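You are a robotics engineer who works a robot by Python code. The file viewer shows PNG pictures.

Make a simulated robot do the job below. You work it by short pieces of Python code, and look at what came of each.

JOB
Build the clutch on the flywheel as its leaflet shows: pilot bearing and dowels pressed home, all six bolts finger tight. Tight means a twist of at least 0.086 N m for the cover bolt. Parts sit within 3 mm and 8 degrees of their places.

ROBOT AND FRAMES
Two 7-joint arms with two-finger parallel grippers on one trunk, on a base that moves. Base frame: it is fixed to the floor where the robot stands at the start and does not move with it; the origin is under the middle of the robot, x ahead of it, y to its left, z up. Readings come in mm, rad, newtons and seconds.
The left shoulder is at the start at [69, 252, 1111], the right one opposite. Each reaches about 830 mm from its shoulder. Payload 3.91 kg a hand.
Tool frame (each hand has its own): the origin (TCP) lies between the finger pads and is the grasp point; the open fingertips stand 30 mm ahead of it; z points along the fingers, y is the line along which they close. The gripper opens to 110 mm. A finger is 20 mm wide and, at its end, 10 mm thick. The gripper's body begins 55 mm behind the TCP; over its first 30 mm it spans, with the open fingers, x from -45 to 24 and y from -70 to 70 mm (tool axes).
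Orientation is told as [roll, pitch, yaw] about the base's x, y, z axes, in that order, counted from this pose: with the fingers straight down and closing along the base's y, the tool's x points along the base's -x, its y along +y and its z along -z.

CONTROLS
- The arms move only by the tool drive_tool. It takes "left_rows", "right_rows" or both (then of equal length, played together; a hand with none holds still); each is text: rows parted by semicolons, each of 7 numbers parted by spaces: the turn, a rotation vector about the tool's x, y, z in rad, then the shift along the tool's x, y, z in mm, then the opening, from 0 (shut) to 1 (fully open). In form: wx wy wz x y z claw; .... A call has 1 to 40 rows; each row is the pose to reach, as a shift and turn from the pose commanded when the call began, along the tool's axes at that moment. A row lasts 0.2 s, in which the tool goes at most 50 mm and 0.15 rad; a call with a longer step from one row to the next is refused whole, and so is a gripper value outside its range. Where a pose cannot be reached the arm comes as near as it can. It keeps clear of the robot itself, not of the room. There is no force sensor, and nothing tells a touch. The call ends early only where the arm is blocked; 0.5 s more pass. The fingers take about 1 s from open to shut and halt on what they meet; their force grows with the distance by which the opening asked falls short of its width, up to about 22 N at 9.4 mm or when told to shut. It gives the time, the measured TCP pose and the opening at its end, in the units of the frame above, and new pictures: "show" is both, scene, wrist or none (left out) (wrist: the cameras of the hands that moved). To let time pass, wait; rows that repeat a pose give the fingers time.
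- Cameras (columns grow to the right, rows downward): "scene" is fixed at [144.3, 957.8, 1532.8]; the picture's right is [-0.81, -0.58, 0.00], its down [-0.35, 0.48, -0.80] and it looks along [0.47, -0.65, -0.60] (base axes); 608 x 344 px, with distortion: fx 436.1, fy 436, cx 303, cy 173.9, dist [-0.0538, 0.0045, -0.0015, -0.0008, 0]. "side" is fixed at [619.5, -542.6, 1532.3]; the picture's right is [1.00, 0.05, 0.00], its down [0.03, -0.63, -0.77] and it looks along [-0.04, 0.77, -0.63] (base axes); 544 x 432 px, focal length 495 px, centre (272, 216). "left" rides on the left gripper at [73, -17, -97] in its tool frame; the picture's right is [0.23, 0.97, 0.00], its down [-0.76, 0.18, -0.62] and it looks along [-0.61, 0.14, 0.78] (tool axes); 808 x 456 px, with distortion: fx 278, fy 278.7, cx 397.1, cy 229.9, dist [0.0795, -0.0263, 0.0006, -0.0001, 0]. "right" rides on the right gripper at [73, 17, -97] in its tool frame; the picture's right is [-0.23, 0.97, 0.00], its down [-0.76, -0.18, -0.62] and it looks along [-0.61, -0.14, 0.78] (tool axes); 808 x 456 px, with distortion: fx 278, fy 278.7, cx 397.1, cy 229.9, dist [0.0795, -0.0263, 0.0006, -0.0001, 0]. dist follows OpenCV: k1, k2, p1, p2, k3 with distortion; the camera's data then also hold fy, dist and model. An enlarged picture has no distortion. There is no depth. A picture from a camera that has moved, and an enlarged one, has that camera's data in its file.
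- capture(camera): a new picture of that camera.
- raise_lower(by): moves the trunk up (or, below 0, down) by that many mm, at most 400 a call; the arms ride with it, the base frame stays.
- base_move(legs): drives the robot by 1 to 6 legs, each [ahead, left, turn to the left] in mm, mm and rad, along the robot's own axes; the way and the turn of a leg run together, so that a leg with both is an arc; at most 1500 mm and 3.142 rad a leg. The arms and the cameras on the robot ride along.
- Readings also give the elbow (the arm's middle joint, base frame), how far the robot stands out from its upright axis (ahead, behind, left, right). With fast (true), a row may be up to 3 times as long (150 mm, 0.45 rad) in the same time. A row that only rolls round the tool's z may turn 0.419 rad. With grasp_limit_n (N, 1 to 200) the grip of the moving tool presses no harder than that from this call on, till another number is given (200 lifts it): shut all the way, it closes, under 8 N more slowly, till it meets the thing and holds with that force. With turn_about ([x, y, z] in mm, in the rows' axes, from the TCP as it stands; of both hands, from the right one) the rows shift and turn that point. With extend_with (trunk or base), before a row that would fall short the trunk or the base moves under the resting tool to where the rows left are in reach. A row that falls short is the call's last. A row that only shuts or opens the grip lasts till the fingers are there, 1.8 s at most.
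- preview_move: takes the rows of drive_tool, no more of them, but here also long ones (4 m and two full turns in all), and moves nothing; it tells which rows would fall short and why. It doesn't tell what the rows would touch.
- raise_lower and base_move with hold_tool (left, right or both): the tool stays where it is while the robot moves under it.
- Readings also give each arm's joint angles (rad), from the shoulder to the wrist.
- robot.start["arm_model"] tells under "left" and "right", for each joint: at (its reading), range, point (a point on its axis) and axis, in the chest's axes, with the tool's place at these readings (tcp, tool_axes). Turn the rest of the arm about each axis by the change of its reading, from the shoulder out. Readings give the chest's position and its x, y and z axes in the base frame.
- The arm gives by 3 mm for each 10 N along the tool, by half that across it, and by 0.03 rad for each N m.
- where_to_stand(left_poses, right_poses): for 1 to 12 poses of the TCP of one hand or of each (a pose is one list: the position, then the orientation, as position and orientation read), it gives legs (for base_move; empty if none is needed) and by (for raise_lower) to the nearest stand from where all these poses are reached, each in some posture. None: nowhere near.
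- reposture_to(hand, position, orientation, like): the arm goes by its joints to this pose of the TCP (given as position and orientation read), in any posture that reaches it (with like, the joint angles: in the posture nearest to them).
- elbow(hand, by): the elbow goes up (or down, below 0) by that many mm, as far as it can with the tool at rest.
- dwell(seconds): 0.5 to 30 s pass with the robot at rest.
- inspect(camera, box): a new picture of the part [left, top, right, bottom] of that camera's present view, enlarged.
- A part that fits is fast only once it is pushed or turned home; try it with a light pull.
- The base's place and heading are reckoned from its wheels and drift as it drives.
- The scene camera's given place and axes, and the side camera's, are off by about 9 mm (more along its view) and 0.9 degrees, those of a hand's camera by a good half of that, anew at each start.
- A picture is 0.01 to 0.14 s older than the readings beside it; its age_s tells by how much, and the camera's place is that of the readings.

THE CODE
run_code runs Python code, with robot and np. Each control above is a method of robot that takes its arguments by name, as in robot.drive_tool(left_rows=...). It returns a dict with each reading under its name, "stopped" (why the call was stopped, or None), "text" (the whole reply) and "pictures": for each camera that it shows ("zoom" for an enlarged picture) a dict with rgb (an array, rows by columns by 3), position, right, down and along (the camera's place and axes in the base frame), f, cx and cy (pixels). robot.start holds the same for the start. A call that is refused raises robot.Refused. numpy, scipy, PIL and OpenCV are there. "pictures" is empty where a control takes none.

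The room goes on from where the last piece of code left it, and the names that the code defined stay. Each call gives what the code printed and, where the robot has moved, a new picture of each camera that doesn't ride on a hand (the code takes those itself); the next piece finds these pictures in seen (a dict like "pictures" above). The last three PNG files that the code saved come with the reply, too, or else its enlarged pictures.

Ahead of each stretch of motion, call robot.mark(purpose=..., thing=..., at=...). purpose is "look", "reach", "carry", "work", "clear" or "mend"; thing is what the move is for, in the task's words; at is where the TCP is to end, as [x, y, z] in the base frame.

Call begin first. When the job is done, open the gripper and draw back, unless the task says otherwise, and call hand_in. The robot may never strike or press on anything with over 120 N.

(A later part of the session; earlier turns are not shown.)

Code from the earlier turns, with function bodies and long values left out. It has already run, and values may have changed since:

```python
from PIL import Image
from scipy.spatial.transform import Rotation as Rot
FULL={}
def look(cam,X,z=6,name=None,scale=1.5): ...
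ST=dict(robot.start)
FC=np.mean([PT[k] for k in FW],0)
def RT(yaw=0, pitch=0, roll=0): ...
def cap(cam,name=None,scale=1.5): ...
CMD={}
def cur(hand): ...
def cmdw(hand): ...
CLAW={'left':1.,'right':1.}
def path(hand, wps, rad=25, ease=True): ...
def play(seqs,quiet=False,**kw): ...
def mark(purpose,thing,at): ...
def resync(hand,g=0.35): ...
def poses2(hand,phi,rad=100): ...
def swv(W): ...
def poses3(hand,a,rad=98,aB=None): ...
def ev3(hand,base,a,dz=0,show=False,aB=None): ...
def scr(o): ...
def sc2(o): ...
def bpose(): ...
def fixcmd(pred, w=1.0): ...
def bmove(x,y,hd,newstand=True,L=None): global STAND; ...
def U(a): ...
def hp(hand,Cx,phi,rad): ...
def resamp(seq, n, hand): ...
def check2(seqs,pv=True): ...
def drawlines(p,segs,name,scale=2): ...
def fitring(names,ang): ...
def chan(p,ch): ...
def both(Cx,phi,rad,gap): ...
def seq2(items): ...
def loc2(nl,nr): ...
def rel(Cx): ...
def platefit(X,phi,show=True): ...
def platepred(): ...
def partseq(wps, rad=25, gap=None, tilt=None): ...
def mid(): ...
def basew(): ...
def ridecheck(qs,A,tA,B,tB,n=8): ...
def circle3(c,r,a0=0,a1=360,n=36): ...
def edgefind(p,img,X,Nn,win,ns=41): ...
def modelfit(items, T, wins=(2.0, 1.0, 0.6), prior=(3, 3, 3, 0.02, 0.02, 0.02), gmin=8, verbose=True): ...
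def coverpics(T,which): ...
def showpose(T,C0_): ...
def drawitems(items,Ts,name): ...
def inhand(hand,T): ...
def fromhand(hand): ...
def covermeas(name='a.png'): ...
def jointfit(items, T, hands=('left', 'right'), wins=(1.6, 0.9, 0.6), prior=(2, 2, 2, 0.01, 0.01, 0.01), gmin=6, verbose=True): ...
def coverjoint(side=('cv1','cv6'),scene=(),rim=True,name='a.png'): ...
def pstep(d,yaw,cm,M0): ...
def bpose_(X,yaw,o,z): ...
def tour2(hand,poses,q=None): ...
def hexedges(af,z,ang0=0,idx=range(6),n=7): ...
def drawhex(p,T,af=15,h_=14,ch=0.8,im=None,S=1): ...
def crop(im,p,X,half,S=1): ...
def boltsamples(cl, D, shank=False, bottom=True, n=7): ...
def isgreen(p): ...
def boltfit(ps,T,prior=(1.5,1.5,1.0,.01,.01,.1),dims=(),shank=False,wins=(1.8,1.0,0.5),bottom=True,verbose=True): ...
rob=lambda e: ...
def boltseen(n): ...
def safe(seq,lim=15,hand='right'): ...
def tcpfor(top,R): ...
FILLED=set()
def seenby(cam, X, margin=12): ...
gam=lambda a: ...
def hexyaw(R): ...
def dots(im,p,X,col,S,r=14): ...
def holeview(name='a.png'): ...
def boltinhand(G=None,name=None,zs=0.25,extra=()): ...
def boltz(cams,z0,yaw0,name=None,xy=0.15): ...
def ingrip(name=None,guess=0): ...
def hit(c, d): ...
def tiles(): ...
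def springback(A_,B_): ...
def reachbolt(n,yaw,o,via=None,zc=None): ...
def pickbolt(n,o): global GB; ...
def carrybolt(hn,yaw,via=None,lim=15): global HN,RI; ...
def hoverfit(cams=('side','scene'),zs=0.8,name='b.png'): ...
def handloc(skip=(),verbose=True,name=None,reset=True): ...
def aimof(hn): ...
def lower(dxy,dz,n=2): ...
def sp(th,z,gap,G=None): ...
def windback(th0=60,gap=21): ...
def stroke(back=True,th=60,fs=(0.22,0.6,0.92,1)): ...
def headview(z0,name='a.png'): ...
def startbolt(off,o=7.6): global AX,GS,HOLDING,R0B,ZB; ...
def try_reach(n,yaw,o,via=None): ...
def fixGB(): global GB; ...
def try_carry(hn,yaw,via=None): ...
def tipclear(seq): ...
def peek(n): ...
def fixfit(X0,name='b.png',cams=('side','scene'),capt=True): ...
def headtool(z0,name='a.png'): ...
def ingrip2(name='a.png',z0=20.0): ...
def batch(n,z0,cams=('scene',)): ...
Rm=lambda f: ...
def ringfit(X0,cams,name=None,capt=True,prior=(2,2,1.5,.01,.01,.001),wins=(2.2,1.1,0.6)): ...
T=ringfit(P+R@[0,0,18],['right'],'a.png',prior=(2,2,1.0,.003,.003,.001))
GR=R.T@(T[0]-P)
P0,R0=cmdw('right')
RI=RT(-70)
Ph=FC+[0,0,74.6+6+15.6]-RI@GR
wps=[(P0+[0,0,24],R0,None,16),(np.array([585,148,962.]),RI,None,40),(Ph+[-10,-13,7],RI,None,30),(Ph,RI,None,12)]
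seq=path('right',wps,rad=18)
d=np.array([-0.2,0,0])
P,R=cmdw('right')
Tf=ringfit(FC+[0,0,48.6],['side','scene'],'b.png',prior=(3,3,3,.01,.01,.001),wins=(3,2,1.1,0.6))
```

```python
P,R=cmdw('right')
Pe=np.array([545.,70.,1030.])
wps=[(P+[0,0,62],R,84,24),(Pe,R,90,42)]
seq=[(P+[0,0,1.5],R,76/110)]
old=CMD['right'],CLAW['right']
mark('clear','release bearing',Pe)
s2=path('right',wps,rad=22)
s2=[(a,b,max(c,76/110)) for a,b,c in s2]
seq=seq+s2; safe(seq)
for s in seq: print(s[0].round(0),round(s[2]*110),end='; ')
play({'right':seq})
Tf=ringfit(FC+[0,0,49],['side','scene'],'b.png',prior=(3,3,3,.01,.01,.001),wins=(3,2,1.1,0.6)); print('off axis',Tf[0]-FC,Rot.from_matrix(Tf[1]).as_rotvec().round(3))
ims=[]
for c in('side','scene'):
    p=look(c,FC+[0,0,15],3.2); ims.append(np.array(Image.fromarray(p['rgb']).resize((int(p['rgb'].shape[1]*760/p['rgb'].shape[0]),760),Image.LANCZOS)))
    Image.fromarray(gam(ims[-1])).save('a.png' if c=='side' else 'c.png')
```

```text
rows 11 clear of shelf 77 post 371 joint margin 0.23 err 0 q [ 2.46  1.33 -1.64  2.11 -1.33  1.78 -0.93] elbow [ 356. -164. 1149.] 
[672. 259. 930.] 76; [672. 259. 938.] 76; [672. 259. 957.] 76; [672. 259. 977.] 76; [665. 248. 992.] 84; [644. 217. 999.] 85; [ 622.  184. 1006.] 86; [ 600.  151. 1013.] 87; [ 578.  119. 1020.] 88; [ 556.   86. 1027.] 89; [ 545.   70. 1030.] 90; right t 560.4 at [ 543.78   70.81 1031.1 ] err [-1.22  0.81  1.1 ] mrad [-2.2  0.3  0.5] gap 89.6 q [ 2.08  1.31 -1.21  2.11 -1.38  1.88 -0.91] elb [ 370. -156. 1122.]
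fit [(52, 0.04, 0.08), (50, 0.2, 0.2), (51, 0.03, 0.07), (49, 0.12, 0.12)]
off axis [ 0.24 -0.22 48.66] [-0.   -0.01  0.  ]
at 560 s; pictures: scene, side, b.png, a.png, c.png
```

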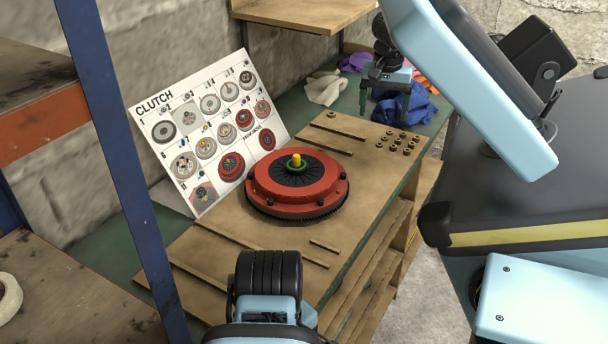

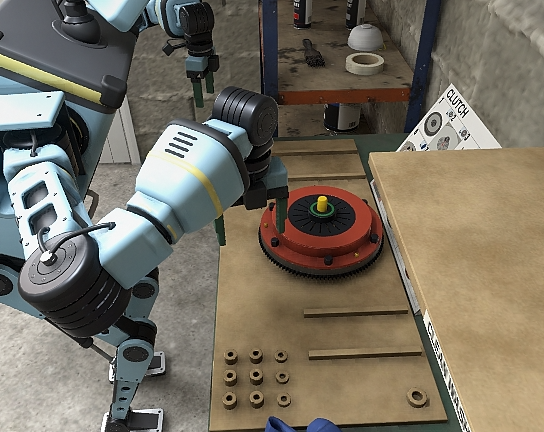

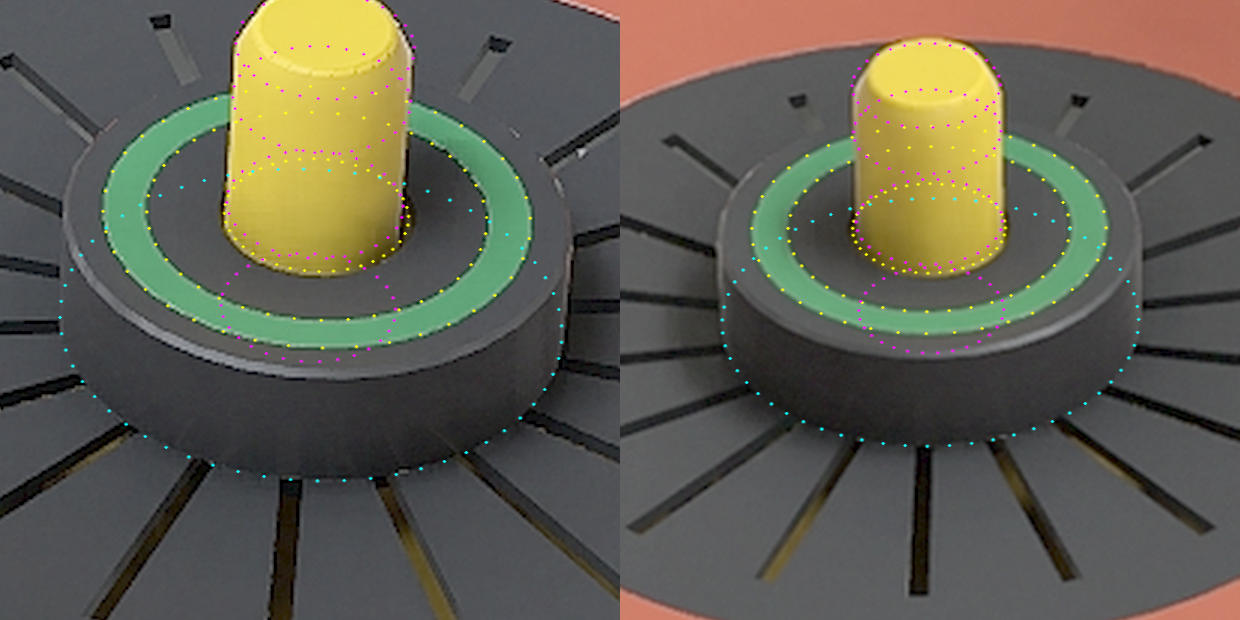

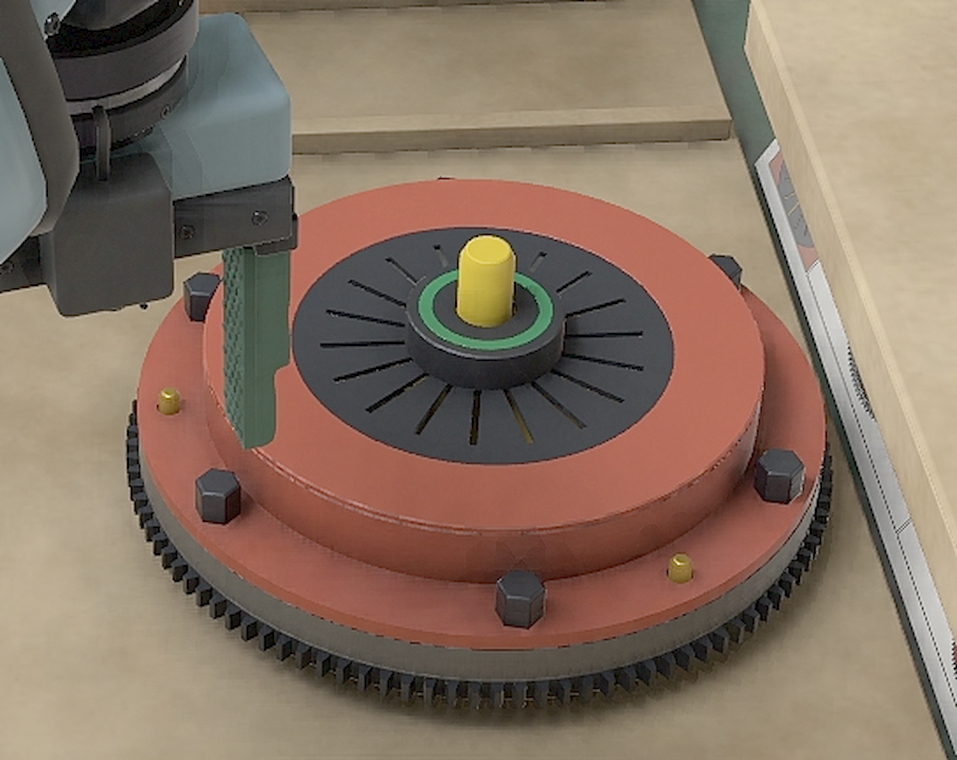

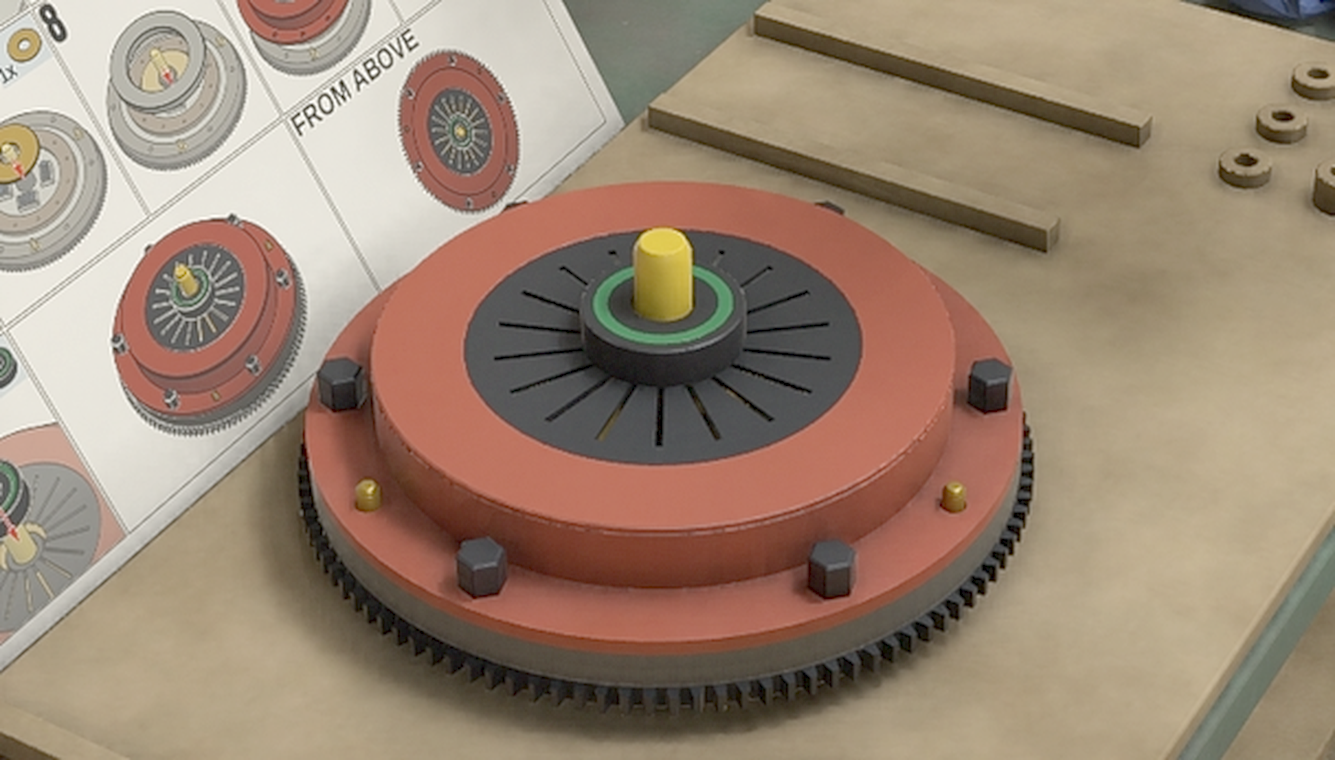

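```python
cap('side');cap('scene')
ims=[]
for n,cams in(('b0',['scene']),('b1',['scene']),('b2',['scene']),('b3',['side']),('b4',['side']),('b5',['side','scene'])):
    HN=n; print(n,end=' ')
    T=boltz(cams,19.8,52,'t.png'); ims.append(np.array(Image.open('t.png'))[100:500,100:500])
Image.fromarray(np.vstack([np.hstack(ims[:3]),np.hstack(ims[3:])])).save('a.png')
s0=robot.start['pictures']; print(s0.keys())
rows=[]
for c in('scene','side'):
    if c in s0:
        a,b=s0[c]['rgb'],FULL[c]['rgb']; r=np.hstack([a,b]); rows.append(np.pad(r,((0,0),(0,1216-r.shape[1]),(0,0))))
Image.fromarray(np.vstack(rows)).save('b.png')
import os; os.remove('t.png')
print(ST['left_finger_gap'],ST['right_finger_gap'],cur('left')[0],cur('right')[0])
```

```text
b0 head ['scene'] [ 0.05  0.01 19.67] yaw 54.9 [('sc', 53, 0.13)]
b1 head ['scene'] [ 0.   -0.02 19.63] yaw 50.2 [('sc', 70, 0.11)]
b2 head ['scene'] [-0.15 -0.17 19.77] yaw 52.5 [('sc', 68, 0.08)]
b3 head ['side'] [ 0.12 -0.01 19.78] yaw 49.8 [('si', 70, 0.13)]
b4 head ['side'] [ 0.02  0.03 19.92] yaw 50.8 [('si', 65, 0.18)]
b5 head ['side', 'scene'] [-0.17  0.08 19.86] yaw 50.2 [('si', 68, 0.12), ('sc', 60, 0.11)]
dict_keys(['scene', 'right', 'left', 'side'])
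79.6 89.6 [360.9  720.95 961.8 ] [ 543.78   70.81 1031.1 ]
at 560 s; pictures: a.png, b.png
```

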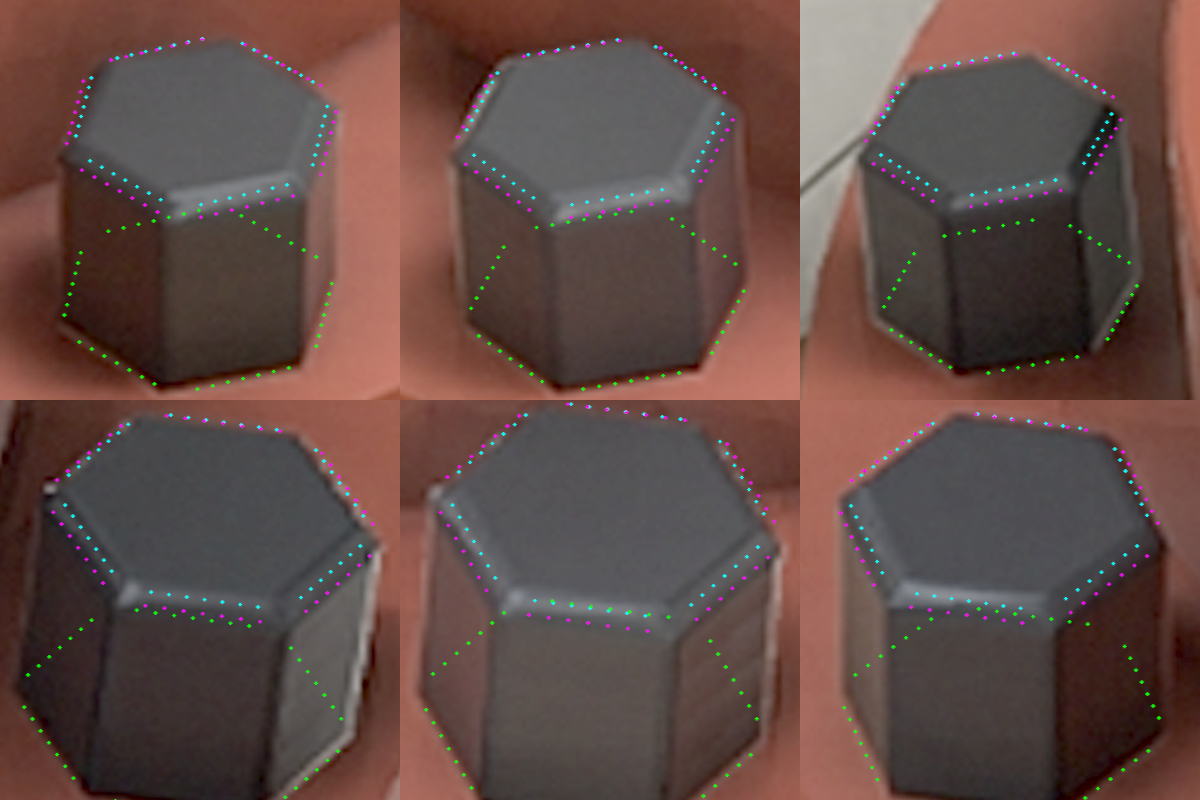

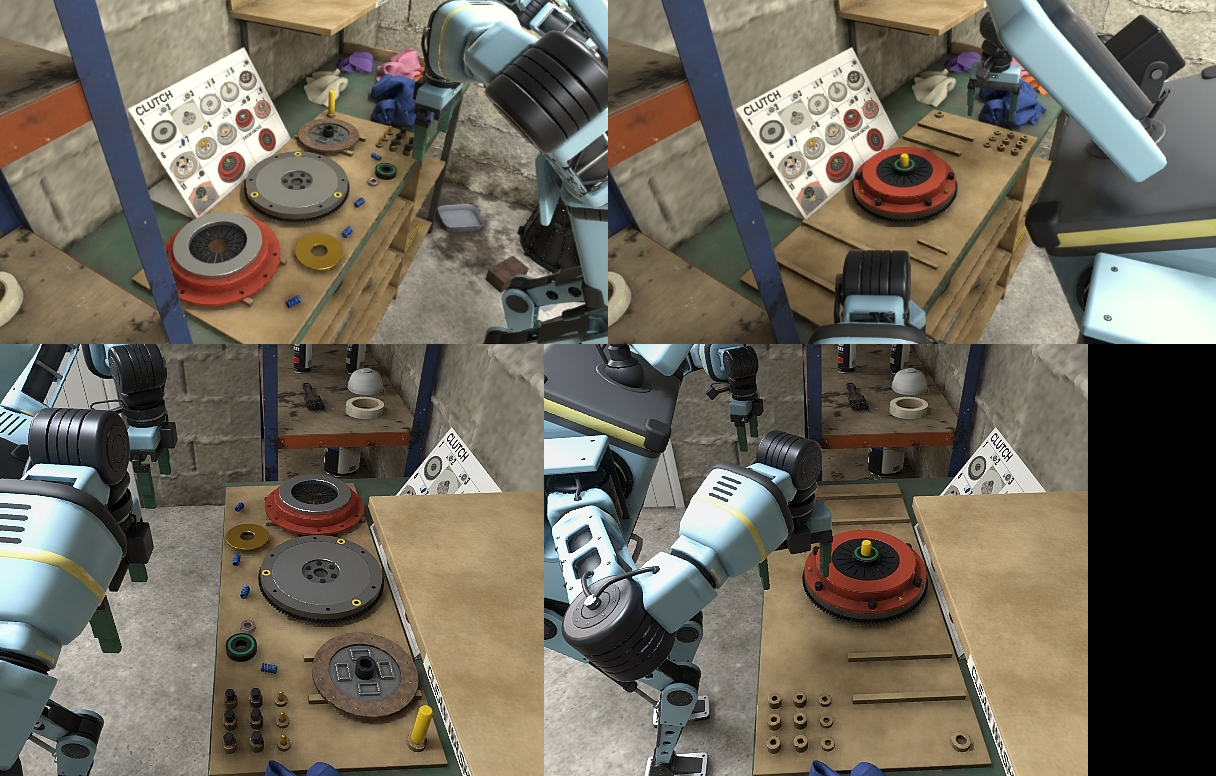

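Request:
hand_in()

```text
Handed in.
```

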